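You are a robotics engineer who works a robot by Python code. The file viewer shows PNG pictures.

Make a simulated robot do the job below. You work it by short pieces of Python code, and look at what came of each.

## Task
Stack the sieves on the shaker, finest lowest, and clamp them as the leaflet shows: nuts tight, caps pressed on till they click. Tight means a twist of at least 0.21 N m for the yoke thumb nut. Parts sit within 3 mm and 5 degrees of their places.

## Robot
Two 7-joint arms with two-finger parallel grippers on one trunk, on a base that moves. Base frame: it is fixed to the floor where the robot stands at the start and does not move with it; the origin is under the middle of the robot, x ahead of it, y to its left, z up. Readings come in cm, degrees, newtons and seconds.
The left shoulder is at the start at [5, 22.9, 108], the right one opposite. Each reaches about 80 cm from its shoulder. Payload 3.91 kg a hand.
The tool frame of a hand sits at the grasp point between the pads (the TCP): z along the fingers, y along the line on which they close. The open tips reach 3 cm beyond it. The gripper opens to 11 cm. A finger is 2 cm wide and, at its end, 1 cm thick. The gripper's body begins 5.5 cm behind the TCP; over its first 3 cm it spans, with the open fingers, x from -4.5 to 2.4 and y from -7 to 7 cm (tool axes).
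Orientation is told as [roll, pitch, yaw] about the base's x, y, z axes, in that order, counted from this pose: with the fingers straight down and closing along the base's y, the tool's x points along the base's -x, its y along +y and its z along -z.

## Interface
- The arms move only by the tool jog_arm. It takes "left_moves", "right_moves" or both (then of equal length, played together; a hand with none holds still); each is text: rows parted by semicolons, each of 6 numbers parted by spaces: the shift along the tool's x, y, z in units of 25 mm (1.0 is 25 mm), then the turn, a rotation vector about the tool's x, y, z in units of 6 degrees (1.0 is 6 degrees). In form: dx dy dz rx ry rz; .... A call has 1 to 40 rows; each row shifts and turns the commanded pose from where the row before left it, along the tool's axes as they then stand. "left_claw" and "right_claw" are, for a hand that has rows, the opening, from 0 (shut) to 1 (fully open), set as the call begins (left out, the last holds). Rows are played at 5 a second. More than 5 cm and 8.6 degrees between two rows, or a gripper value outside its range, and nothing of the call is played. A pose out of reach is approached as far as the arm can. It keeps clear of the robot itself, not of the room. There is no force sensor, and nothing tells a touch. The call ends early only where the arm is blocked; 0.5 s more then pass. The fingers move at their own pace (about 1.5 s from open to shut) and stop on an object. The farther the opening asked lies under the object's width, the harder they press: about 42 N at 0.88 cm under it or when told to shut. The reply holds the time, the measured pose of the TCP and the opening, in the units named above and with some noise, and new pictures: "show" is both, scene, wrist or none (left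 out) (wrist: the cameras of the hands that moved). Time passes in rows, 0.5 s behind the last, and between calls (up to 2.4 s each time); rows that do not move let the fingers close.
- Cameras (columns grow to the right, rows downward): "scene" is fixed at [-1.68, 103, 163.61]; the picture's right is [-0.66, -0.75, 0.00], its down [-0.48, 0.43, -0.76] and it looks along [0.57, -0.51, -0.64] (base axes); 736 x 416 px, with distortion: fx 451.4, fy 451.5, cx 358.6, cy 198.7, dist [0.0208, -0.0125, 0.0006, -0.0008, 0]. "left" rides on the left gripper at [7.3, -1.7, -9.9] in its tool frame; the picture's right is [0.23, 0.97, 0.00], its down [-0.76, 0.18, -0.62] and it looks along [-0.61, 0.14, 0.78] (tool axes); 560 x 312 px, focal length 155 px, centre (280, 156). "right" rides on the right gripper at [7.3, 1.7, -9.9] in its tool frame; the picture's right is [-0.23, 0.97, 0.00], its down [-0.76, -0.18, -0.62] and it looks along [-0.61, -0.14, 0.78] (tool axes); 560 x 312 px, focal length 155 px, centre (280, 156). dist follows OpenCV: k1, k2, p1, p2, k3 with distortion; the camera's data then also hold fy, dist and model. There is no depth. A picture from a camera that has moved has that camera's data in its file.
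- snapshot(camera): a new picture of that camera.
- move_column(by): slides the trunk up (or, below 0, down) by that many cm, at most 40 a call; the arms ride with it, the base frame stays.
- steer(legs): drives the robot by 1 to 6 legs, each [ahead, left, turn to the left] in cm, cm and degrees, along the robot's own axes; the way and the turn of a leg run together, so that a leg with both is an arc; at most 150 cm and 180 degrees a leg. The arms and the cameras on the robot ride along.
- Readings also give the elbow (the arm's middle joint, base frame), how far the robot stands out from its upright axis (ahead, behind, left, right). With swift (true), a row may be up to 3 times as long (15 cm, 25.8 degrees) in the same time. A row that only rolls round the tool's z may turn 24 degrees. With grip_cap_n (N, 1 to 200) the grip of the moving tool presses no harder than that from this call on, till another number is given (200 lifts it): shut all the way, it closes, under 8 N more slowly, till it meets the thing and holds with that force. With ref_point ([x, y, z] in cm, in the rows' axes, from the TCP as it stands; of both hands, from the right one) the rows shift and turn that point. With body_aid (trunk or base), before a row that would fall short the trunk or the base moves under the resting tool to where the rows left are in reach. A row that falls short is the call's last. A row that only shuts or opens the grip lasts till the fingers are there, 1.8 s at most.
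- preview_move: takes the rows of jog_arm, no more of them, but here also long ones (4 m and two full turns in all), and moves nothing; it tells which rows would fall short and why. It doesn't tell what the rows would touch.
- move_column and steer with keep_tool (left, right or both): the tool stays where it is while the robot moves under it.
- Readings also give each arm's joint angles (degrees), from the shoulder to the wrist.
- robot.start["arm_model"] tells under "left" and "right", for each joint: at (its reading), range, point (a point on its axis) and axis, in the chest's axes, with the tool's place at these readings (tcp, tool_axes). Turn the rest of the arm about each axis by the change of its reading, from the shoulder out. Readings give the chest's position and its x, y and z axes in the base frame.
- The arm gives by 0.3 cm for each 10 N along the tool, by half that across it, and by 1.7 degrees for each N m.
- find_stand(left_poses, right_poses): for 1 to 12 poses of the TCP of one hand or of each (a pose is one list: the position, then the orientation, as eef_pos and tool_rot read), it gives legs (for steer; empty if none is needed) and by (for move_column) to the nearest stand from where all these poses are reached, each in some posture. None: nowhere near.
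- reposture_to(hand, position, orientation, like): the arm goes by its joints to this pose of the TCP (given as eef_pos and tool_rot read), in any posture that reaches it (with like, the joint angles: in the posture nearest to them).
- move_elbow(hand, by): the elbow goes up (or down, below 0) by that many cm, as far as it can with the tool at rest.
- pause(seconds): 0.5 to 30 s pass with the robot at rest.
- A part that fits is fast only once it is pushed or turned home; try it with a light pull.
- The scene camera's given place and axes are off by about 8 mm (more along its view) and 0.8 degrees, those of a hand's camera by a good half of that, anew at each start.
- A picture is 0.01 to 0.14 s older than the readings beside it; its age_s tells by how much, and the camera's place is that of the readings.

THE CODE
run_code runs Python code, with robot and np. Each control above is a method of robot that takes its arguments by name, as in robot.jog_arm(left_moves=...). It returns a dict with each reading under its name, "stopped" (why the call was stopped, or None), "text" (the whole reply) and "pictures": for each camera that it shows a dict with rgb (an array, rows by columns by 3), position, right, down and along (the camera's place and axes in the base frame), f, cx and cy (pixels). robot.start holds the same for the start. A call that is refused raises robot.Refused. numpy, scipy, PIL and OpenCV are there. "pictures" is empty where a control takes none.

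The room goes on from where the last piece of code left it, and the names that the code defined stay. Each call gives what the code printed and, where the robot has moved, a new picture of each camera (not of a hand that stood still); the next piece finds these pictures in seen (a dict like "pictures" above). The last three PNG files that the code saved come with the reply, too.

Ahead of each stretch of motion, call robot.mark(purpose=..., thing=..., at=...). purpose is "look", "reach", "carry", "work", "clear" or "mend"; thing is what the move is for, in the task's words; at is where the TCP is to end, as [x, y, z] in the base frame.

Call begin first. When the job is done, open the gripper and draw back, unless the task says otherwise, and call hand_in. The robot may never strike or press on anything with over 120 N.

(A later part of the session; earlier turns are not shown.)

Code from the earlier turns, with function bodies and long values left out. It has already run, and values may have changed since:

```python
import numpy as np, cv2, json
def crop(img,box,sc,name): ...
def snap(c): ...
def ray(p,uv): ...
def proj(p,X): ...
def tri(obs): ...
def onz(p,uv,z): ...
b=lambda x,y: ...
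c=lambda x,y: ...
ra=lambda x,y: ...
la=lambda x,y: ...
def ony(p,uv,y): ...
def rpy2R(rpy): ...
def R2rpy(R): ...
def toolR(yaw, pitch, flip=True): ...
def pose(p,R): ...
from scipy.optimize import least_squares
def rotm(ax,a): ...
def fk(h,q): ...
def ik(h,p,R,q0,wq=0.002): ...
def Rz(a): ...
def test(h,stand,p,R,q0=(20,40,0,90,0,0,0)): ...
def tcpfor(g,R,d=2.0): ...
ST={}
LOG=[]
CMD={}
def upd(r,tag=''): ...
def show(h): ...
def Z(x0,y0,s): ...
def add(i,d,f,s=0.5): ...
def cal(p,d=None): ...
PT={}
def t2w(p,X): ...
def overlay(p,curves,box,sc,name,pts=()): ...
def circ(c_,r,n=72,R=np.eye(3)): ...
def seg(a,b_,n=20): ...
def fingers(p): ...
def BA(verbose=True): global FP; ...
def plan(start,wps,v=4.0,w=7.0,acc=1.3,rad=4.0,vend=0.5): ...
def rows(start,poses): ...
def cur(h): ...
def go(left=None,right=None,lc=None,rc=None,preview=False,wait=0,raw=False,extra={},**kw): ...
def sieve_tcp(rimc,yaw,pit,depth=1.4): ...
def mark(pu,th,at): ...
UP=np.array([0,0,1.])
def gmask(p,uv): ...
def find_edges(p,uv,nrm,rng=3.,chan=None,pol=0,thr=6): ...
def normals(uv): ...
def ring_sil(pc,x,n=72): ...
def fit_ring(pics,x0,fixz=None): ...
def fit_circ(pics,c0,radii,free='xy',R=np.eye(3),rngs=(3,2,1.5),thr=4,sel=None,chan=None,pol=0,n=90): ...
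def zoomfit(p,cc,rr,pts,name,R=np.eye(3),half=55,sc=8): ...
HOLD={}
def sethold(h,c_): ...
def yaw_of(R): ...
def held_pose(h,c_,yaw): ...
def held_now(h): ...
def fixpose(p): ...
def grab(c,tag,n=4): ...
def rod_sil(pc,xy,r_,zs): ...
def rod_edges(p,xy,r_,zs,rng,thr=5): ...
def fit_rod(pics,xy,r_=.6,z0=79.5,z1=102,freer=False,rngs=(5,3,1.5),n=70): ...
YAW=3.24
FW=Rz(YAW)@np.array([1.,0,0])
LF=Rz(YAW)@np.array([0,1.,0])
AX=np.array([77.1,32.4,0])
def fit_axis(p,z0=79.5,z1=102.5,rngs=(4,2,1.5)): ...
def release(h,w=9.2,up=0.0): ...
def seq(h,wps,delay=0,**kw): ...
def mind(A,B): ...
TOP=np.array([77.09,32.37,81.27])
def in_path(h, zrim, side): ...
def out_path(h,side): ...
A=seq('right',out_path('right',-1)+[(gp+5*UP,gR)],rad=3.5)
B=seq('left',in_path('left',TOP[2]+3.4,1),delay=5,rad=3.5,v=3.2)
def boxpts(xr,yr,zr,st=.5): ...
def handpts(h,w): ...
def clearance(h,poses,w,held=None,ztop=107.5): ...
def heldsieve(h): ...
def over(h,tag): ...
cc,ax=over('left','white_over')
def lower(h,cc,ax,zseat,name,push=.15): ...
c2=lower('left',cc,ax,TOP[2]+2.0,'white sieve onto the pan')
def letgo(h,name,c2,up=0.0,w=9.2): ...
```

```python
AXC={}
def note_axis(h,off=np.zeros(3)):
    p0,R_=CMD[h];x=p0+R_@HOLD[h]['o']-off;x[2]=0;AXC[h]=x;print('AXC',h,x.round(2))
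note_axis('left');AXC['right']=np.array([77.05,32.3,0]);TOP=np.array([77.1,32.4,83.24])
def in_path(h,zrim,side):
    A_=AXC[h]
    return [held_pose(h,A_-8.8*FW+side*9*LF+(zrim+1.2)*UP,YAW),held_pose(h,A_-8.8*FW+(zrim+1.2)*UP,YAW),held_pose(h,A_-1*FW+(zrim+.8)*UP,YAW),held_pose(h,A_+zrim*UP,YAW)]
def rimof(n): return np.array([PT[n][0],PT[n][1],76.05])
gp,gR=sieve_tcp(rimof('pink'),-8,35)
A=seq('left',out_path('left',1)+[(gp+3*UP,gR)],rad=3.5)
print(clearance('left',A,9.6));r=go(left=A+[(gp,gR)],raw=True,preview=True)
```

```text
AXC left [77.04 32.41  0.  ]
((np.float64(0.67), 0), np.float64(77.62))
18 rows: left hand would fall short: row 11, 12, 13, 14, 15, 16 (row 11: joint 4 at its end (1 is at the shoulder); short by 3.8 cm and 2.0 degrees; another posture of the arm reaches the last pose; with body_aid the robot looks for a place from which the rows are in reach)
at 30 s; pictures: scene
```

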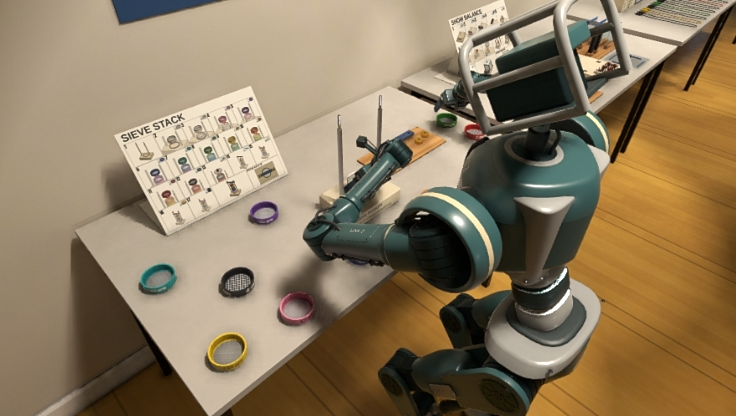

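```python
def wsd(h,poses):
    sh=ST['chest']+ST['cax'].T@np.array([5,22.9 if h=='left' else -22.9,0]);return np.array([np.linalg.norm(p-19*R[:,2]-sh) for p,R in poses]).round(1)
print(wsd('left',A))
for yw in(-20,-30):
    gp,gR=sieve_tcp(rimof('pink'),yw,35)
    o=out_path('left',1);o[-1]=(o[-1][0]-1.5*UP+1*FW,o[-1][1])
    A=seq('left',o+[(np.array([64,63,83.]),toolR(yw*.7,36)),(gp+3*UP,gR)],rad=3.5)
    print(wsd('left',A),clearance('left',A,9.6));r=go(left=A+[(gp,gR)],raw=True,preview=True)
```

```text
[42.3 41.3 39.  36.3 33.6 30.9 28.4 26.1 24.  22.5 21.5 21.3 21.8 22.9
 23.9 24.6 24.8]
[42.3 41.3 38.9 36.1 33.5 31.1 29.  27.1 25.8 25.3 25.6 26.5 26.6 26.4
 26.5 26.7 26.8] ((np.float64(0.67), 0), np.float64(77.62))
18 rows: every row is in reach
[42.3 41.3 38.8 36.1 33.5 31.1 29.  27.  25.8 25.4 26.  27.2 27.7 27.8
 28.1 28.4 28.6] ((np.float64(0.67), 0), np.float64(77.62))
18 rows: every row is in reach
at 30 s; pictures: scene
```

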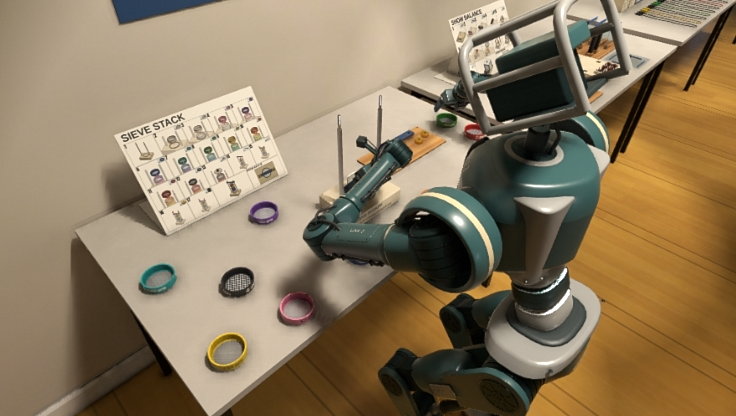

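```python
def fit_sieve(n,ids,c0=None):
    c_=rimof(n) if c0 is None else c0;y=np.zeros(2)
    for rng in(3,2,1.5):
        D=[]
        for i in ids:
            p=LOG[i];pc=cal(p);P=circ(c_+np.r_[y,0],4.0,90);e_=P-P.mean(0)
            far=((pc['position']-P)*e_).sum(1)<0
            uv=proj(pc,P);nn=normals(uv);e,ok=find_edges(p,uv,nn,rng,thr=8);ok&=gmask(p,uv)&far;D.append((pc,0,e,nn,ok))
            P=P-2.0*UP;uv=proj(pc,P);nn=normals(uv);e,ok=find_edges(p,uv,nn,rng,thr=8);ok&=gmask(p,uv)&~far;D.append((pc,2.0,e,nn,ok))
        f=lambda y:np.concatenate([((proj(pc,circ(c_+np.r_[y,-dz],4.0,90))-e)*nn).sum(1)[ok] for pc,dz,e,nn,ok in D])
        r=least_squares(f,y,loss='cauchy',f_scale=.3);y=r.x
    print(n,(c_+np.r_[y,0]).round(2),y.round(2),np.median(abs(r.fun)).round(2),len(r.fun));return c_+np.r_[y,0]
SV={}
for n,ids in dict(pink=[5,8,10,0],purple=[7,15,14,8],blue=[5,10,12],teal=[7,11,13],yellow=[1,8,15,0],black=[7,15,8],orange=[3,5,10,12],green=[20],red=[0,2,5]).items(): SV[n]=fit_sieve(n,ids)
gp,gR=sieve_tcp(SV['pink'],-20,35)
o=out_path('left',1);o[-1]=(o[-1][0]-1.5*UP+1*FW,o[-1][1])
A=seq('left',o+[(np.array([64,63,83.]),toolR(-14,36)),(gp+4.5*UP,gR),(gp,gR)],rad=3.5)
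print(np.array([a[0] for a in A[-7:]]).round(1));r=go(left=A,raw=True,preview=True)
```

```text
pink [57.16 69.46 76.05] [ 0.02 -0.14] 0.47 135
purple [91.43 57.34 76.05] [-0.23  0.09] 0.21 221
blue [61.06 46.32 76.05] [-0.09  0.04] 0.32 229
teal [87.57 90.43 76.05] [ 0.11 -0.08] 0.31 168
yellow [57.73 87.56 76.05] [-0.13 -0.04] 0.31 191
black [73.46 76.13 76.05] [-0.12 -0.11] 0.32 212
orange [62.81 15.37 76.05] [-0.12  0.05] 0.38 225
green [ 91.44 -24.72  76.05] [ 0.14 -0.18] 0.57 59
red [ 78.71 -25.6   76.05] [0.18 0.  ] 0.34 231
[[63.8 62.  83.2]
 [61.7 65.  82.8]
 [58.8 67.5 82.4]
 [56.7 69.3 81.4]
 [56.2 69.8 79.6]
 [56.1 69.8 78.1]
 [56.1 69.8 77.7]]
18 rows: every row is in reach
at 30 s; pictures: scene
```

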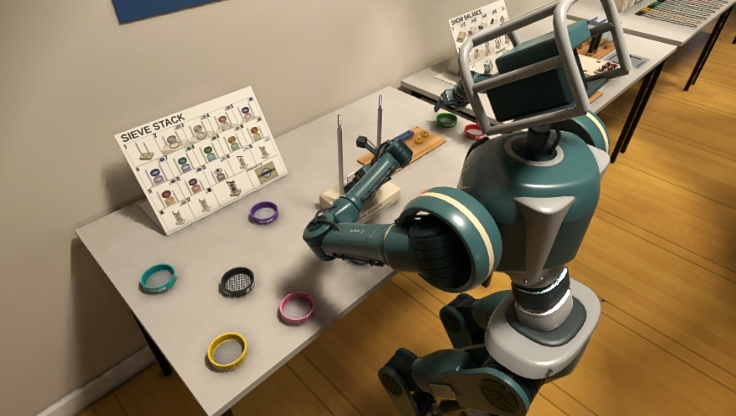

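```python
def pick(h,n,A,w=9.5,other=None):
    mark('reach',n+' sieve',A[-1][0])
    kw={h:A,h[0]+'c':w}
    if other: kw.update(other)
    r=go(**kw,raw=True);assert not r['stopped']
    e=ST[h]['p']-A[-1][0];assert np.linalg.norm(e)<.45,e
    p=grab(h,n+'_pre');c1,rr,pts=fit_circ([p],SV[n],[4.0],'xyz');print('in tool',(ST[h]['R'].T@(c1-ST[h]['p'])).round(2))
    assert abs((ST[h]['R'].T@(c1-ST[h]['p']))[1])<.5
    return grip(h,n,c1)
def grip(h,n,c1):
    go(**{h:[],h[0]+'c':0},extra=dict(grip_cap_n=20))
    p=grab(h,n+'_grip');c2,rr,pts=fit_circ([p],c1,[4.0],'xyz');sethold(h,c2);print('hold',HOLD[h]['o'].round(2));zoomfit(p,c2,rr,pts,'g.png',half=70,sc=4)
    assert 7.6<ST[h]['w']<8.1
    return c2
A=seq('left',o+[(np.array([64,63,84.]),toolR(-14,36)),(gp+5.5*UP,gR),(gp,gR)],rad=3,vend=.4,acc=1.1)
print(wsd('left',A));r=go(left=A,raw=True,preview=True);assert 'every row' in r['text']
c2=pick('left','pink',A)
```

```text
[42.3 41.5 39.6 36.8 34.2 31.7 29.6 27.6 26.  25.2 25.2 26.  26.2 25.6
 25.7 26.4 27.3 28.  28.2]
19 rows: every row is in reach
19 rows left [56.1  69.67 77.72] err [-0.04 -0.16  0.07] [-0.1  0.   0.1] w 9.57 q [  38.2  100.4  -80.5  132.9   37.8  -23.4 -139.4] el [25.97, 86.56, 111.51] cz 108.34
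["left joints allow a turn about the tool's z of: [160.0, -340.0]"]
pic 23 left pink_pre
fit [57.06 69.51 76.2 ] [4.] med 0.11 n 73
in tool [-0.09 -0.18  1.79]
1 rows left [56.09 69.67 77.72] err [-0.05 -0.16  0.07] [-0.  -0.   0.2] w 7.92 q [  38.2  100.4  -80.5  132.9   37.7  -23.4 -139.4] el [25.97, 86.56, 111.51] cz 108.33
["left joints allow a turn about the tool's z of: [160.0, -340.0]"]
pic 24 left pink_grip
fit [57.02 69.35 76.16] [4.] med 0.09 n 53
hold [-0.09 -0.01  1.84]
at 35 s; pictures: scene, left, g.png
```

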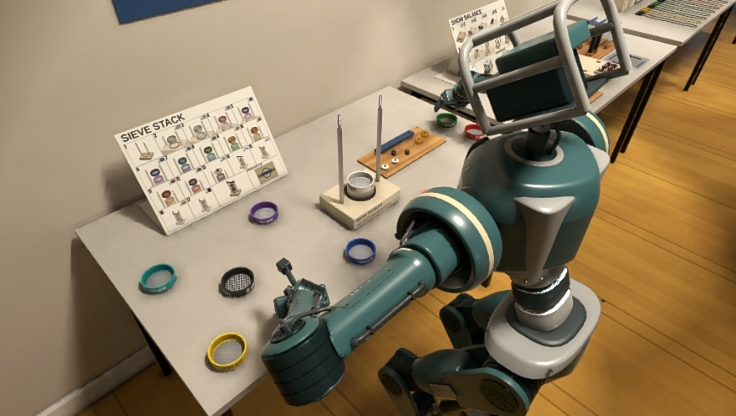

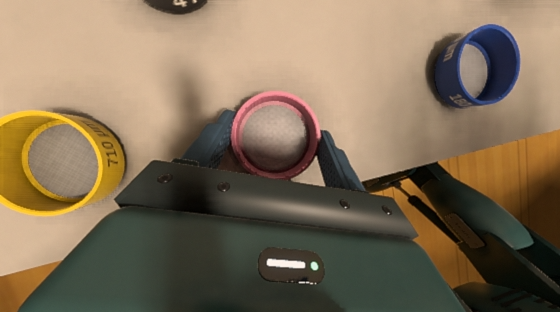

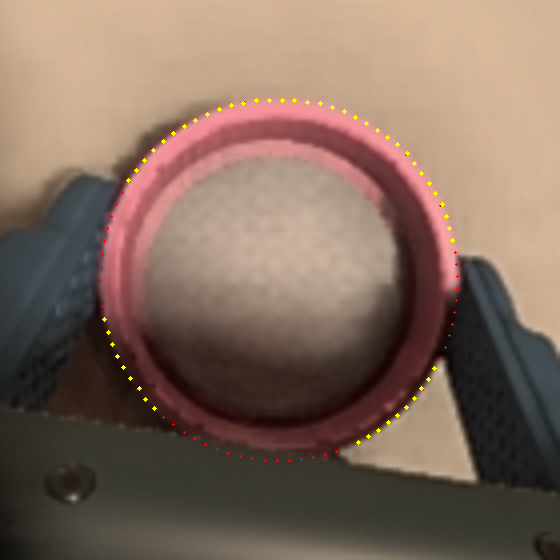

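```python
def carry(h,n,pre,side,other=None,**kw):
    B=seq(h,pre+in_path(h,TOP[2]+3.4,side),rad=3.5,v=3.8,**kw)
    cl=clearance(h,B,8,heldsieve(h));print(wsd(h,B).min(),cl);assert cl[0][0]>.8
    r=go(**{h:B},**(other or {}),raw=True,preview=True);assert 'every row' in r['text']
    mark('carry',n+' sieve onto the stack',B[-1][0])
    r=go(**{h:B},**(other or {}),raw=True);assert not r['stopped']
    return over(h,n+'_over')
cc,ax=carry('left','pink',[held_pose('left',c2+4.5*UP,-20),held_pose('left',[66,62,83],-12)],1)
```

```text
25.7 ((np.float64(1.34), 17), np.float64(74.39))
18 rows: every row is in reach
18 rows left [76.2  32.39 88.26] err [0.14 0.04 0.06] [-0.2  0.2 -0.2] w 7.92 q [ 76.8  10.  -83.7  97.2  42.9 -91.9 -96.5] el [59.61, 61.17, 101.29] cz 108.21
["left joints allow a turn about the tool's z of: [90.0, -240.0]"]
pic 25 left pink_over
pred [77.17 32.45 86.69]
fit [77.16 32.44 86.64] [4.] med 0.06 n 54
axis [77.131 32.333  0.638] 0.23 217
at 39 s; pictures: scene, left, a.png
```

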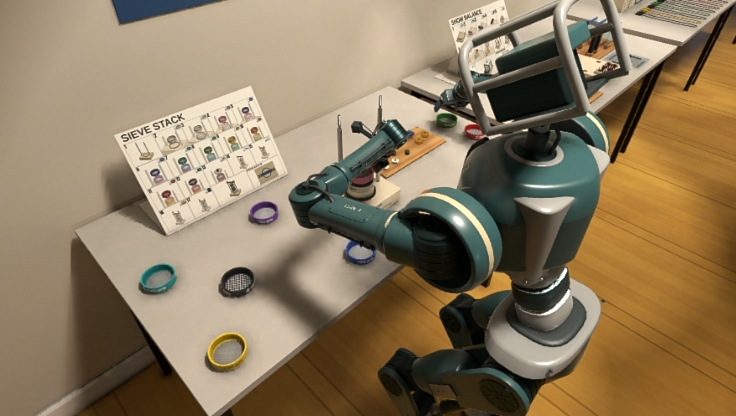

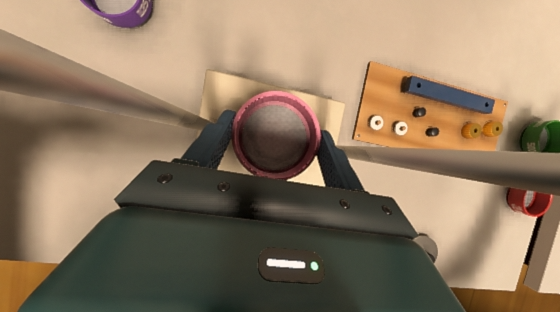

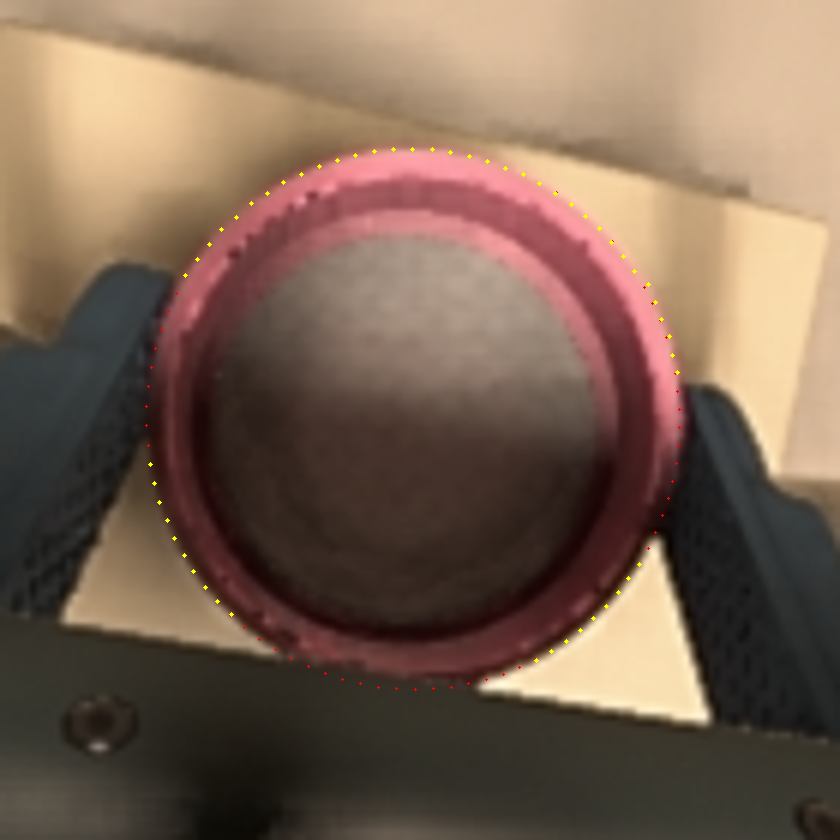

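```python
STACK=[]
def place(h,n,cc,ax):
    global TOP
    zs=TOP[2]+2.0
    c2=lower(h,cc,ax,zs,n+' sieve onto the stack')
    assert abs(c2[2]-zs)<.25
    note_axis(h)
    c3,a3=letgo(h,n+' sieve',c2,w=9.4)
    assert abs(c3[2]-zs)<.25 and np.linalg.norm((c3-a3)[:2])<.25
    TOP=np.r_[AX[:2],.7*zs+.3*c3[2]];STACK.append((n,(c3-a3).round(2)));print('TOP',TOP)
place('left','pink',cc,ax)
```

```text
4 rows left [76.13 32.19 86.79] err [ 0.1  -0.05  0.13] [-0.2  0.2 -0.2] w 7.92 q [ 75.5   9.9 -84.9  96.7  41.4 -90.7 -95.9] el [59.53, 61.23, 100.73] cz 108.21
["left joints allow a turn about the tool's z of: [100.0, -240.0]"]
pic 26 left pink sieve onto the stack_down
fit [77.11 32.25 85.17] [4.] med 0.06 n 50
axis [77.137 32.223  0.639] 0.24 200
off [-0.03  0.03] z 85.17 want 85.24
AXC left [77.01 32.31  0.  ]
1 rows left [76.12 32.18 86.79] err [ 0.09 -0.06  0.13] [-0.2  0.2 -0.2] w 9.39 q [ 75.5   9.9 -84.9  96.7  41.4 -90.7 -95.9] el [59.53, 61.23, 100.73] cz 108.21
["left joints allow a turn about the tool's z of: [100.0, -240.0]"]
pic 27 left pink sieve_free
fit [77.09 32.25 85.16] [4.] med 0.12 n 72
axis [77.137 32.226  0.635] 0.29 182
rest off [-0.05  0.02] z 85.16 moved [-0.02 -0.01 -0.01]
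TOP [77.1        32.4        85.21495656]
at 41 s; pictures: scene, left
```

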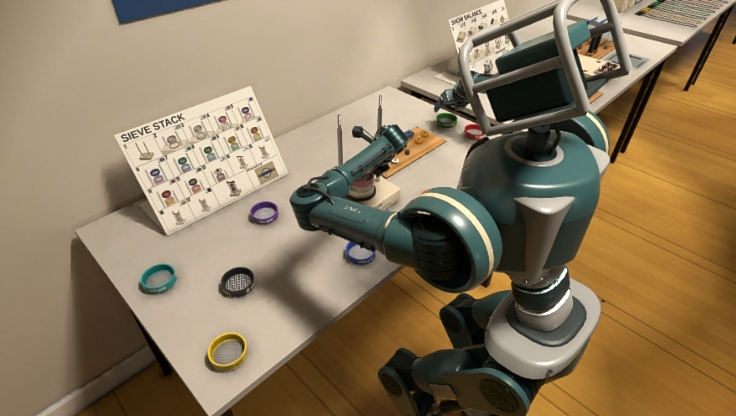

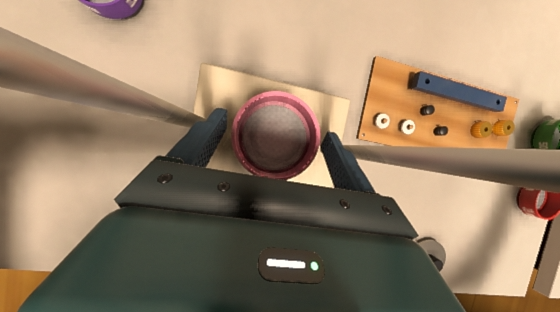

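```python
def reach(h,n,yaw,pit,via,w=9.4,other=None,side=None,o=None,go_=True):
    gp,gR=sieve_tcp(SV[n],yaw,pit);side=side or (1 if h=='left' else -1)
    A=seq(h,(o if o is not None else out_path(h,side))+via+[(gp+5.5*UP,gR),(gp,gR)],rad=3,vend=.4,acc=1.1)
    cl=clearance(h,A[2:],w);print(wsd(h,A).min(),cl);assert cl[0][0]>.5
    r=go(**{h:A},**(other or {}),raw=True,preview=True);assert 'every row' in r['text']
    if go_: return pick(h,n,A,w,other)
c2=reach('left','purple',3,40,[(np.array([70,52,88.]),toolR(3,37))])
cc,ax=carry('left','purple',[held_pose('left',c2+5*UP,3),held_pose('left',[72,53,87],3)],1)
```

```text
28.6 ((np.float64(1.93), 0), np.float64(74.62))
19 rows: every row is in reach
19 rows left [90.04 57.35 77.76] err [-0.04  0.09  0.2 ] [-0.2  0.3 -0.1] w 9.39 q [  68.7   34.6  -85.    75.3   42.4  -51.4 -124.5] el [53.72, 73.41, 98.51] cz 108.13
["left joints allow a turn about the tool's z of: [80.0, -360.0]"]
pic 28 left purple_pre
fit [91.46 57.22 76.25] [4.] med 0.1 n 69
in tool [0.12 0.19 2.06]
1 rows left [89.93 57.16 77.7 ] err [-0.15 -0.1   0.14] [-0.   0.1 -0.3] w 7.83 q [  68.6   34.6  -85.    75.6   41.8  -51.5 -124.1] el [53.85, 73.45, 98.68] cz 108.13
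["left joints allow a turn about the tool's z of: [80.0, -360.0]"]
pic 29 left purple_grip
fit [91.4  57.26 76.19] [4.] med 0.13 n 49
hold [ 0.17 -0.03  2.1 ]
28.4 ((np.float64(1.3), 18), np.float64(74.31))
19 rows: every row is in reach
19 rows left [75.69 32.22 90.19] err [0.16 0.03 0.07] [ 0.  -0.1  0.1] w 7.83 q [ 83.5  10.3 -90.2 101.1  43.4 -90.5 -89.3] el [59.97, 61.53, 104.94] cz 108.49
["left joints allow a turn about the tool's z of: [100.0, -260.0]"]
pic 30 left purple_over
pred [77.17 32.34 88.69]
fit [77.17 32.3  88.63] [4.] med 0.08 n 59
axis [77.234 32.338  0.635] 0.21 247
at 51 s; pictures: scene, left, g.png, a.png
```

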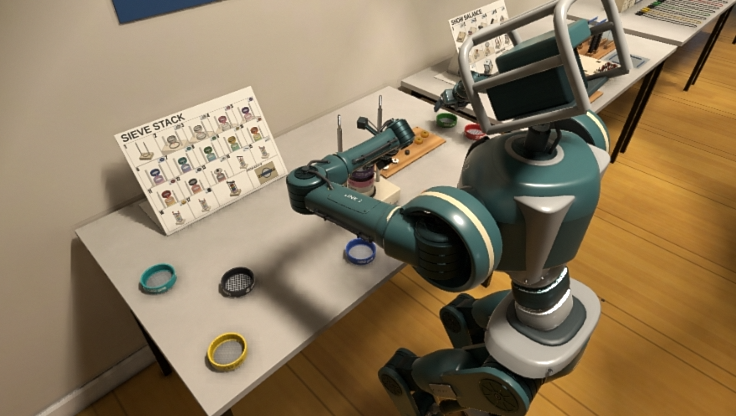

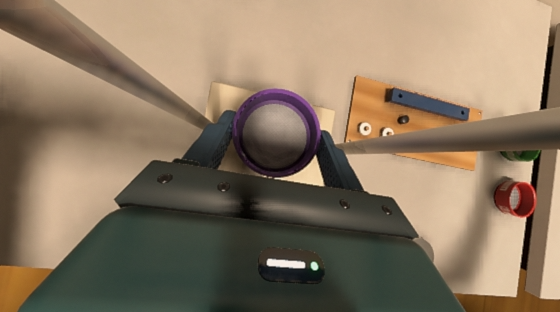

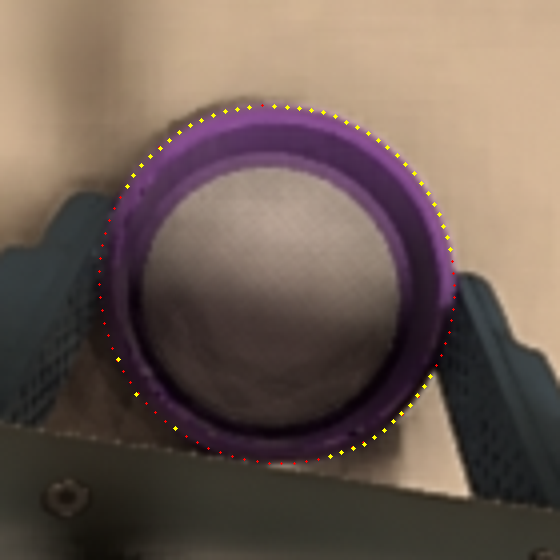

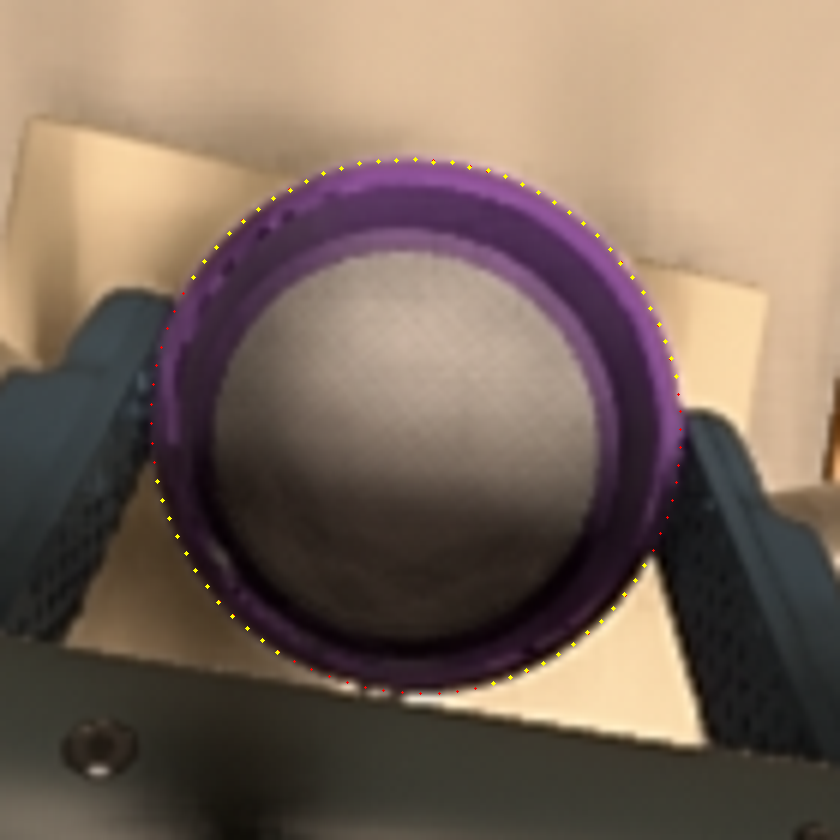

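```python
place('left','purple',cc,ax)
p0,R_=CMD['left'];o=[(p0+2.6*UP-.6*FW,R_),(p0+3.0*UP-9*FW,R_)]
c2=reach('left','blue',20,35,[(np.array([63,39,88.]),toolR(14,37))],o=o)
```

```text
4 rows left [75.65 32.14 88.63] err [ 0.05 -0.09  0.07] [ 0.  -0.1 -0. ] w 7.83 q [ 82.1  10.3 -91.5 100.6  41.7 -89.3 -88.6] el [60.11, 61.28, 104.22] cz 108.5
["left joints allow a turn about the tool's z of: [110.0, -260.0]"]
pic 31 left purple sieve onto the stack_down
fit [77.14 32.24 87.08] [4.] med 0.09 n 56
axis [77.166 32.238  0.637] 0.14 234
off [-0.03  0.01] z 87.08 want 87.21
AXC left [77.08 32.34  0.  ]
1 rows left [75.65 32.13 88.58] err [ 0.05 -0.1   0.02] [ 0.  -0.1 -0. ] w 9.42 q [ 82.1  10.3 -91.5 100.6  41.7 -89.3 -88.6] el [60.11, 61.28, 104.22] cz 108.49
["left joints allow a turn about the tool's z of: [110.0, -260.0]"]
pic 32 left purple sieve_free
fit [77.12 32.23 87.08] [4.] med 0.11 n 75
axis [77.162 32.222  0.637] 0.16 212
rest off [-0.04  0.01] z 87.08 moved [-0.01 -0.01 -0.01]
TOP [77.1        32.4        87.17305637]
26.8 ((np.float64(2.02), 0), np.float64(74.62))
13 rows: every row is in reach
13 rows left [60.   45.89 77.87] err [-0.03 -0.06  0.22] [ 0.1  0.  -0. ] w 9.42 q [  82.2   25.8 -117.9  131.8   36.3  -95.5  -48.3] el [57.36, 69.55, 103.2] cz 108.24
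["left joints allow a turn about the tool's z of: [150.0, -300.0]"]
pic 33 left blue_pre
fit [61.04 46.21 76.27] [4.] med 0.1 n 70
in tool [-0.02  0.05  1.93]
1 rows left [60.01 45.9  77.86] err [-0.02 -0.05  0.21] [ 0.1  0.  -0. ] w 7.88 q [  82.1   25.8 -117.9  131.8   36.2  -95.5  -48.3] el [57.36, 69.55, 103.2] cz 108.24
["left joints allow a turn about the tool's z of: [150.0, -300.0]"]
pic 34 left blue_grip
fit [61.04 46.28 76.27] [4.] med 0.08 n 51
hold [-0.01 -0.    1.93]
at 57 s; pictures: scene, left, g.png
```

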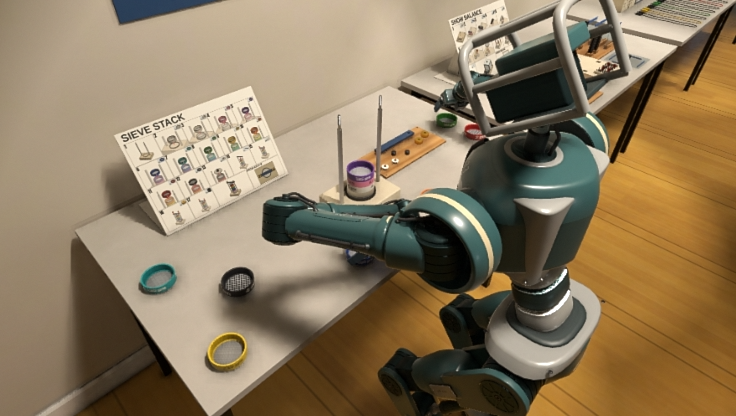

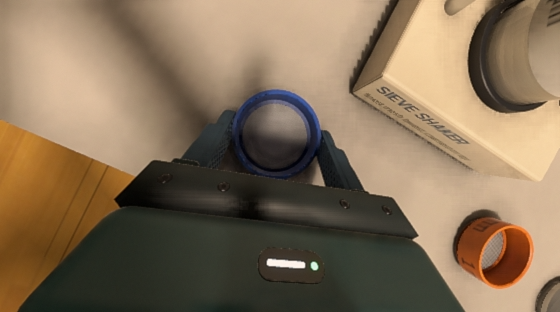

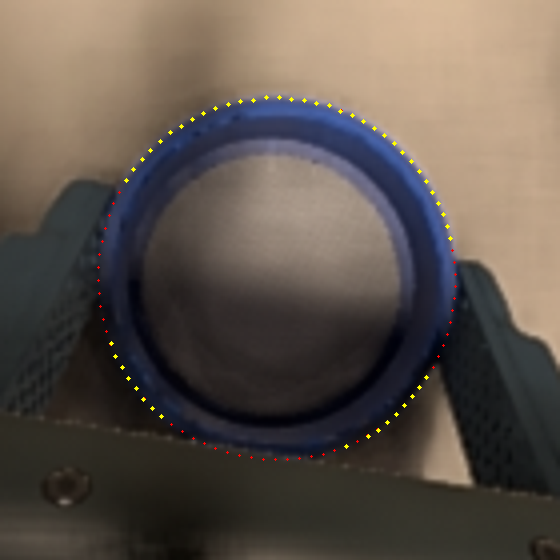

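```python
def carry(h,n,pre,side,other=None,skip=0,**kw):
    B=seq(h,pre+in_path(h,TOP[2]+3.4,side)[skip:],rad=3.5,v=3.8,**kw)
    cl=clearance(h,B,8,heldsieve(h));print(wsd(h,B).min(),cl);assert cl[0][0]>.8
    # the held sieve must clear the stack
    for p_,R_ in B:
        c_=p_+R_@HOLD[h]['o'];assert c_[2]-2.6>TOP[2]+.5 or np.linalg.norm(c_[:2]-AX[:2])>9.5,c_
    r=go(**{h:B},**(other or {}),raw=True,preview=True);assert 'every row' in r['text']
    mark('carry',n+' sieve onto the stack',B[-1][0])
    r=go(**{h:B},**(other or {}),raw=True);assert not r['stopped']
    return over(h,n+'_over')
cc,ax=carry('left','blue',[held_pose('left',c2+5*UP,20),held_pose('left',[65,38,89.5],10)],1,skip=1)
assert np.linalg.norm((cc-ax)[:2])<.4
place('left','blue',cc,ax)
```

```text
26.9 ((np.float64(1.29), 11), np.float64(74.36))
12 rows: every row is in reach
12 rows left [76.07 32.24 92.25] err [ 0.09 -0.04  0.09] [-0.1 -0.   0.2] w 7.85 q [ 96.    9.7 -96.9  97.9  59.9 -83.3 -87.9] el [60.2, 60.69, 111.1] cz 108.21
["left joints allow a turn about the tool's z of: [90.0, -320.0]"]
pic 35 left blue_over
pred [77.16 32.31 90.66]
fit [77.2  32.3  90.61] [4.] med 0.07 n 57
axis [77.168 32.343  0.63 ] 0.23 292
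4 rows left [75.98 32.3  90.72] err [ 0.03 -0.02  0.14] [-0.1 -0.   0.1] w 7.85 q [ 94.6   9.6 -98.1  98.   58.2 -82.5 -87. ] el [60.27, 61.09, 110.53] cz 108.22
["left joints allow a turn about the tool's z of: [90.0, -320.0]"]
pic 36 left blue sieve onto the stack_down
fit [77.09 32.35 89.08] [4.] med 0.07 n 57
axis [77.154 32.339  0.631] 0.27 264
off [-0.06  0.01] z 89.08 want 89.17
AXC left [77.05 32.38  0.  ]
1 rows left [76.14 32.26 90.68] err [ 0.19 -0.06  0.1 ] [-0.  -0.   0.2] w 9.37 q [ 94.5   9.6 -98.2  98.   58.1 -82.4 -87. ] el [60.45, 61.15, 110.18] cz 108.21
["left joints allow a turn about the tool's z of: [90.0, -320.0]"]
pic 37 left blue sieve_free
fit [77.24 32.33 89.13] [4.] med 0.07 n 72
axis [77.298 32.297  0.632] 0.25 226
rest off [-0.05  0.03] z 89.13 moved [ 0.16 -0.03  0.05]
TOP [77.1        32.4        89.16010064]
at 61 s; pictures: scene, left, a.png
```

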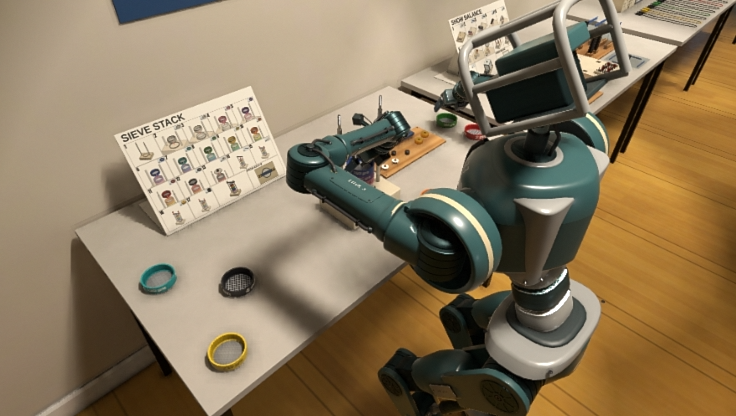

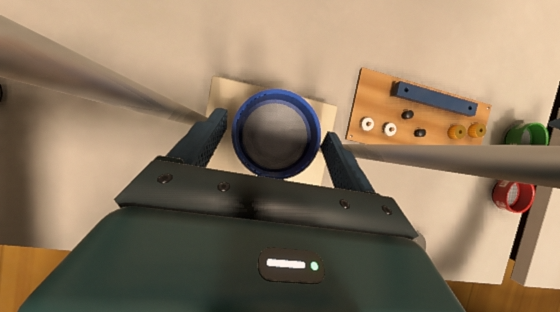

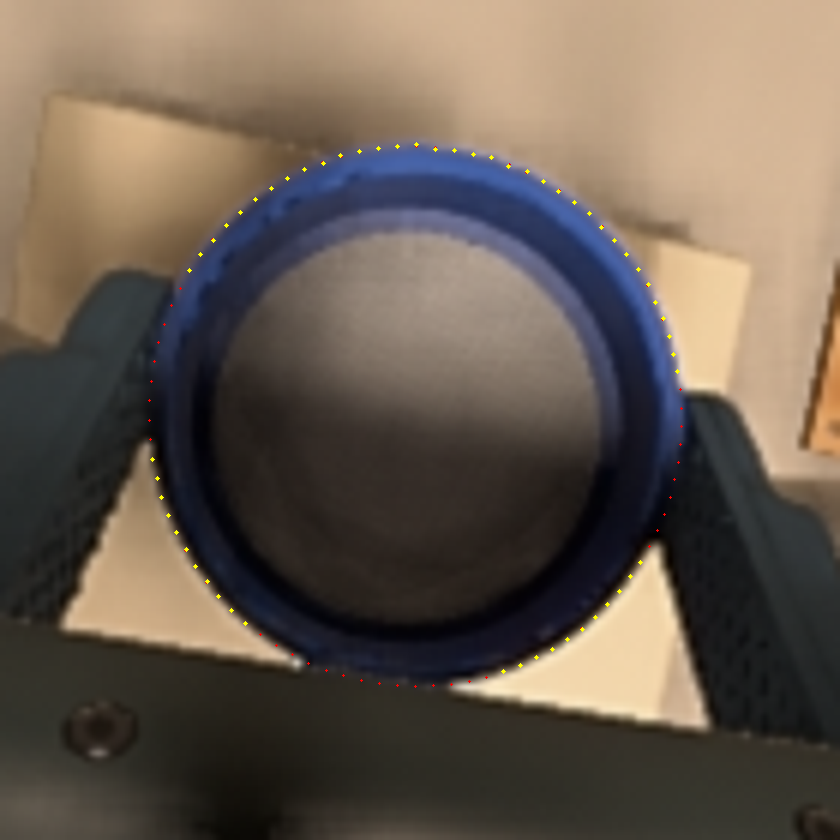

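```python
pG=grab('right','green_hover2');cg,rr,pts=fit_circ([pG],SV['green'],[4.0],'xyz');SV['green']=np.r_[cg[:2],76.1];SV['teal'][2]=76.1
gp,gR=sieve_tcp(SV['teal'],28,40)
A=seq('left',out_path('left',1)+[(np.array([71,56,92.]),toolR(10,38)),(gp+5.5*UP,gR),(gp,gR)],rad=3,vend=.4,acc=1.1)
gp2,gR2=sieve_tcp(SV['green'],-28,40);B=seq('right',[(gp2,gR2)],v=1.5,vend=.4,acc=.8);B=[cur('right')]*(len(A)-len(B))+B
print(wsd('left',A).min(),clearance('left',A[2:],9.4));r=go(left=A,right=B,raw=True,preview=True);assert 'every row' in r['text']
mark('reach','teal sieve, and green sieve with the other hand',gp)
go(left=A,right=B,raw=True,lc=9.5,rc=9.5)
pre={}
for h,n in(('left','teal'),('right','green')):
    p=grab(h,n+'_pre');pre[h],rr,pts=fit_circ([p],SV[n],[4.0],'xyz');t=ST[h]['R'].T@(pre[h]-ST[h]['p']);print('in tool',t.round(2));assert abs(t[1])<.5
def grip2(names):
    go(left=[],right=[],lc=0,rc=0,extra=dict(grip_cap_n=20));out={}
    for h,n in names.items():
        p=grab(h,n+'_grip');c2,rr,pts=fit_circ([p],pre[h],[4.0],'xyz');sethold(h,c2);print('hold',HOLD[h]['o'].round(2));zoomfit(p,c2,rr,pts,h+'.png',half=70,sc=4);out[h]=c2
        assert 7.6<ST[h]['w']<8.1
    return out
G=grip2(dict(left='teal',right='green'))
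```

```text
pic 38 right green_hover2
fit [ 91.44 -24.44  75.2 ] [4.] med 0.29 n 81
28.2 ((np.float64(2.1), 0), np.float64(74.67))
24 rows: every row is in reach
24 rows left [86.2  89.72 77.75] err [-0.18 -0.08  0.14] [ 0.1  0.3 -0. ] w 9.48 q [  78.8   52.9 -105.3   54.5   68.6  -33.2 -134. ] el [47.83, 80.8, 103.8] cz 108.44
24 rows right [ 90.12 -23.83  77.59] err [-0.13 -0.03 -0.02] [-0.3  0.1 -0.5] w 9.55 q [  72.1   56.3  -93.3   48.2   68.7  -35.  -140.2] el [51.57, -13.25, 102.64] cz 108.44
["left joints allow a turn about the tool's z of: [40.0, -320.0]", "right joints allow a turn about the tool's z of: [320.0, -30.0]"]
pic 39 left teal_pre
fit [87.4  90.35 76.28] [4.] med 0.13 n 75
in tool [0.1  0.01 1.99]
pic 40 right green_pre
fit [ 91.39 -24.49  76.01] [4.] med 0.12 n 84
in tool [ 0.08 -0.03  2.13]
1 rows left [86.2  89.73 77.8 ] err [-0.18 -0.07  0.19] [ 0.   0.2 -0.1] w 7.85 q [  78.9   53.  -105.3   54.6   68.5  -33.2 -134. ] el [47.83, 80.8, 103.8] cz 108.44
1 rows right [ 90.13 -23.83  77.62] err [-0.12 -0.03  0.01] [-0.1  0.1 -0.2] w 7.9 q [  72.1   56.4  -93.3   48.2   68.7  -35.  -140.3] el [51.57, -13.25, 102.64] cz 108.44
["left joints allow a turn about the tool's z of: [40.0, -320.0]", "right joints allow a turn about the tool's z of: [320.0, -30.0]"]
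pic 41 left teal_grip
fit [87.39 90.38 76.25] [4.] med 0.09 n 55
hold [ 0.05 -0.01  2.06]
pic 42 right green_grip
fit [ 91.42 -24.45  75.98] [4.] med 0.1 n 67
hold [ 0.04 -0.07  2.18]
at 68 s; pictures: scene, right, left, left.png, right.png
```

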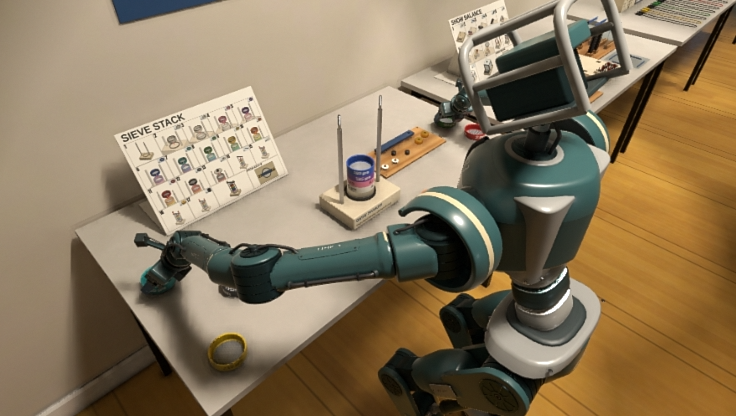

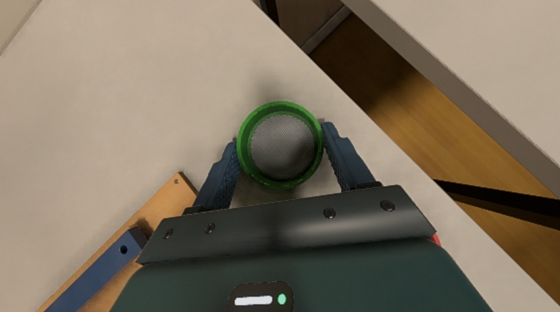

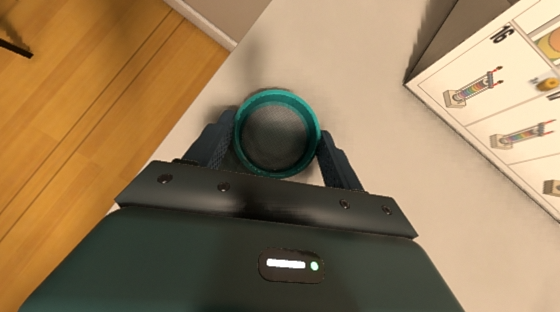

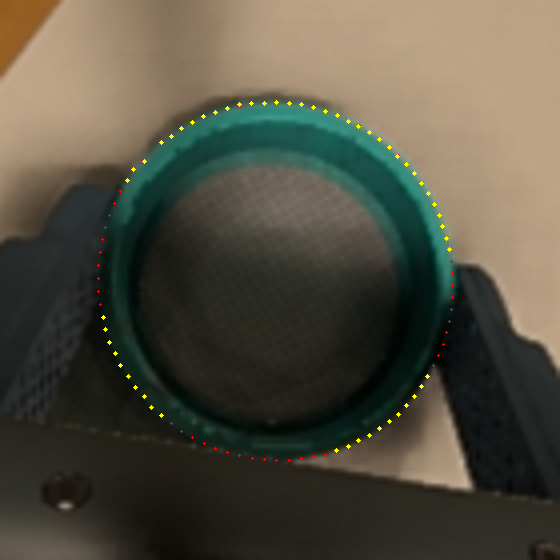

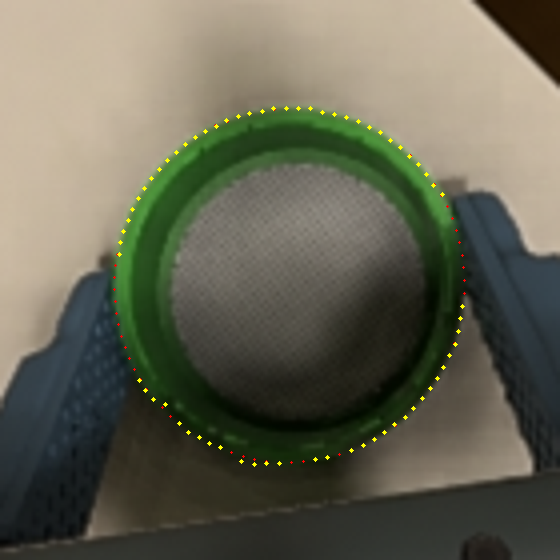

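```python
W=seq('right',[held_pose('right',G['green']+6*UP,-28),held_pose('right',[77,4,90],0)],rad=4,v=3)
print(wsd('right',W).min())
cc,ax=carry('left','teal',[held_pose('left',G['teal']+6*UP,28),held_pose('left',[72,56,90],8)],1,other=dict(right=W))
pB=grab('right','board1');crop(pB['rgb'],(140,0,480,130),4,'b.png')
assert np.linalg.norm((cc-ax)[:2])<.4
place('left','teal',cc,ax)
```

```text
Traceback (most recent call last):
  File "code42", line 2, in <module>
    W=seq('right',[held_pose('right',G['green']+6*UP,-28),held_pose('right',[77,4,90],0)],rad=4,v=3)
                                     ~^^^^^^^^^
KeyError: 'green'
at 68 s; pictures: none, as the robot has not moved
```

```python
W=seq('right',[held_pose('right',G['right']+6*UP,-28),held_pose('right',[77,4,90],0)],rad=4,v=3)
print(wsd('right',W).min())
cc,ax=carry('left','teal',[held_pose('left',G['left']+6*UP,28),held_pose('left',[72,56,90],8)],1,other=dict(right=W))
pB=grab('right','board1');crop(pB['rgb'],(140,0,480,130),4,'b.png')
assert np.linalg.norm((cc-ax)[:2])<.4
place('left','teal',cc,ax)
```

```text
31.7
28.1 ((np.float64(1.36), 23), np.float64(74.34))
24 rows: every row is in reach
24 rows left [75.77 32.17 94.01] err [ 0.09 -0.12 -0.1 ] [-0.1 -0.  -0.1] w 7.85 q [ 96.6  10.2 -95.8 101.5  55.4 -85.7 -85.8] el [59.94, 61.39, 111.49] cz 108.13
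24 rows right [75.57  3.97 91.89] err [0.   0.04 0.25] [-0.3  0.2 -0.5] w 7.89 q [  87.9   75.5  -91.5  124.9   53.1  -65.3 -118.5] el [43.77, -18.55, 107.71] cz 108.13
["left joints allow a turn about the tool's z of: [100.0, -320.0]", "right joints allow a turn about the tool's z of: [290.0, -50.0]"]
pic 43 left teal_over
pred [77.13 32.25 92.46]
fit [77.13 32.22 92.39] [4.] med 0.08 n 56
axis [77.244 32.321  0.638] 0.31 322
pic 44 right board1
4 rows left [75.78 32.36 92.72] err [-0.02 -0.03 -0.  ] [-0.2  0.1 -0.2] w 7.85 q [ 95.4  10.3 -96.9 101.4  53.9 -84.9 -85.2] el [60.22, 61.22, 110.93] cz 108.13
["left joints allow a turn about the tool's z of: [100.0, -320.0]"]
pic 45 left teal sieve onto the stack_down
fit [77.16 32.41 91.1 ] [4.] med 0.07 n 56
axis [77.188 32.35   0.636] 0.4 299
off [-0.03  0.06] z 91.1 want 91.16
AXC left [77.16 32.48  0.  ]
1 rows left [75.79 32.36 92.72] err [-0.01 -0.03 -0.  ] [-0.2  0.1 -0.2] w 9.37 q [ 95.4  10.3 -96.9 101.4  53.9 -84.9 -85.2] el [60.22, 61.22, 110.93] cz 108.13
["left joints allow a turn about the tool's z of: [100.0, -320.0]"]
pic 46 left teal sieve_free
fit [77.15 32.4  90.98] [4.] med 0.07 n 76
axis [77.187 32.342  0.636] 0.41 271
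rest off [-0.03  0.06] z 90.98 moved [-0.   -0.01 -0.12]
TOP [77.1        32.4        91.10497716]
at 75 s; pictures: scene, right, left, a.png, b.png
```

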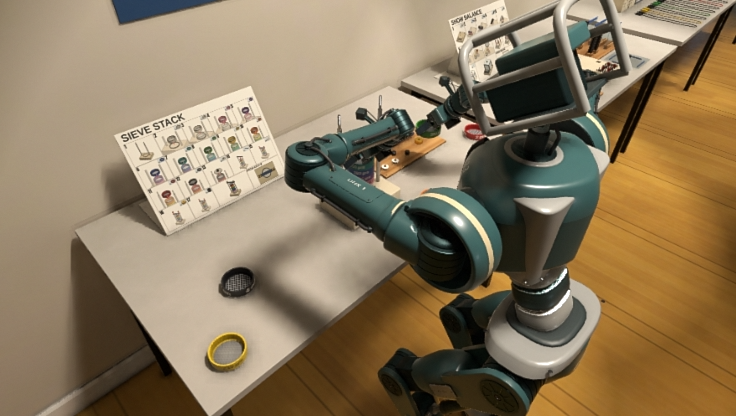

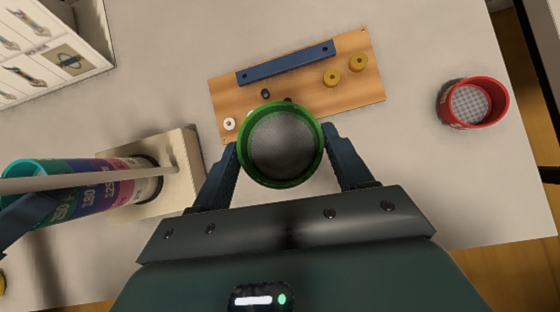

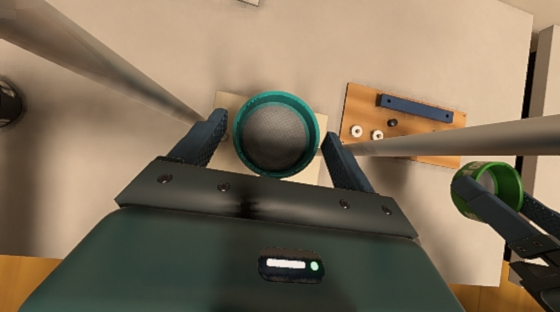

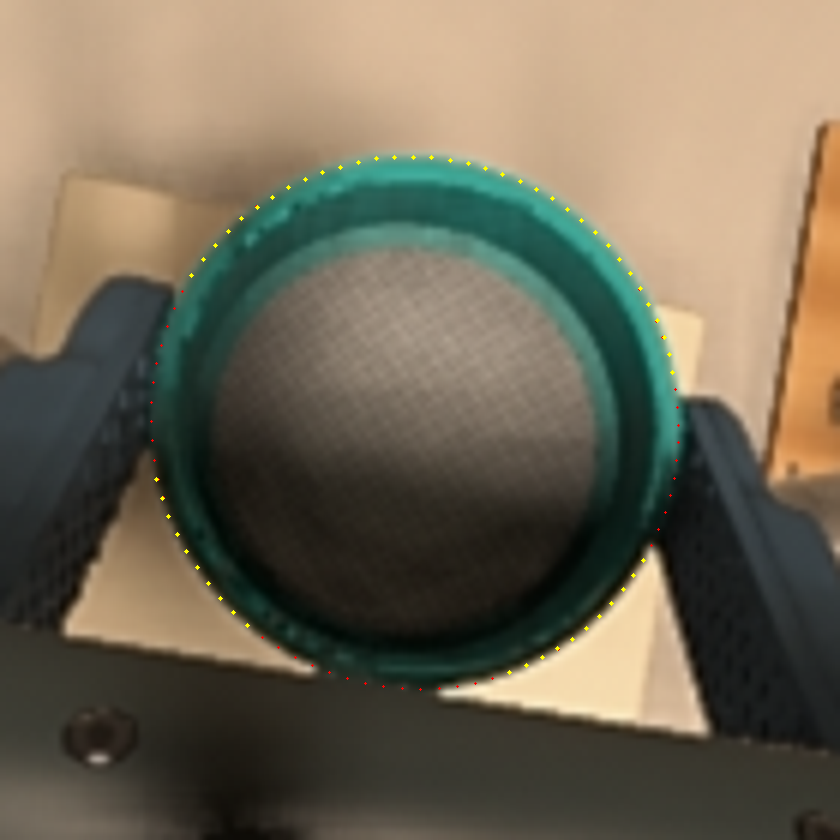

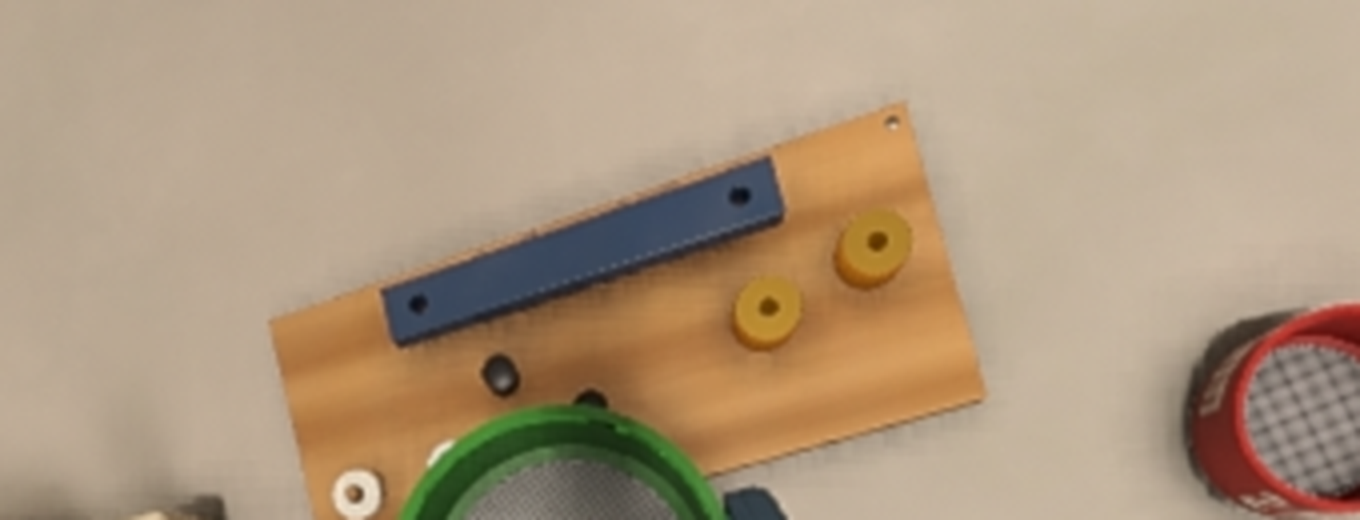

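```python
pS=grab('right','stack_side');crop(pS['rgb'],(0,120,210,230),6,'b.png')
def swap(ho,no,yaw,pit,via,hi,ni,pre_in,delay=5,o=None,w=9.5):
    """ho leaves the stack and goes round its next sieve; hi comes in with its sieve"""
    so=1 if ho=='left' else -1
    gp,gR=sieve_tcp(SV[no],yaw,pit)
    A=seq(ho,(o or out_path(ho,so))+via+[(gp+5.5*UP,gR),(gp,gR)],rad=3,vend=.4,acc=1.1)
    B=seq(hi,pre_in+in_path(hi,TOP[2]+3.4,-so),delay=delay,rad=3.5,v=3.4)
    cA,cB=clearance(ho,A[2:],w),clearance(hi,B,8,heldsieve(hi));print(wsd(ho,A).min(),wsd(hi,B).min(),cA,cB,'apart',mind(A,B))
    assert cA[0][0]>.6 and cB[0][0]>.8 and mind(A,B)>20
    for p_,R_ in B:
        c_=p_+R_@HOLD[hi]['o'];assert c_[2]-2.6>TOP[2]+.5 or np.linalg.norm(c_[:2]-AX[:2])>9.5,c_
    r=go(**{ho:A,hi:B},raw=True,preview=True);assert 'every row' in r['text']
    mark('carry',ni+' sieve onto the stack (other hand to the '+no+' sieve)',B[-1][0])
    r=go(**{ho:A,hi:B,ho[0]+'c':w},raw=True);assert not r['stopped']
    p=grab(ho,no+'_pre');pre[ho],rr,pts=fit_circ([p],SV[no],[4.0],'xyz');t=ST[ho]['R'].T@(pre[ho]-ST[ho]['p']);print('in tool',t.round(2))
    return over(hi,ni+'_over')
SV['yellow'][2]=SV['black'][2]=76.1
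cc,ax=swap('left','yellow',25,35,[(np.array([66,66,89.]),toolR(10,37))],'right','green',[held_pose('right',[69,12,95],3)],delay=4)
```

```text
pic 47 right stack_side
24.5 23.6 ((np.float64(2.0), 0), np.float64(74.67)) ((np.float64(1.24), 18), np.float64(87.39)) apart 28.506945539698155
23 rows: every row is in reach
23 rows left [56.61 87.09 77.99] err [-0.13 -0.01  0.29] [-0.1  0.1 -0.3] w 9.51 q [  89.8  107.7 -120.4  118.1   42.1  -38.3 -123.1] el [20.17, 85.6, 107.46] cz 108.38
23 rows right [75.78 32.2  96.22] err [0.16 0.05 0.07] [-0.1 -0.2 -0.2] w 7.89 q [ 94.8  23.4 -90.7 111.1  54.5 -88.4 -91.5] el [61.89, 1.61, 110.88] cz 108.38
["left joints allow a turn about the tool's z of: [60.0, -340.0]", "right joints allow a turn about the tool's z of: [300.0, -90.0]"]
pic 48 left yellow_pre
fit [57.74 87.39 76.28] [4.] med 0.09 n 73
in tool [-0.03  0.2   2.06]
pic 49 right green_over
pred [77.21 32.34 94.58]
fit [77.23 32.35 94.51] [4.] med 0.07 n 72
axis [77.149 32.415  0.64 ] 0.27 330
at 80 s; pictures: scene, right, left, b.png, a.png
```

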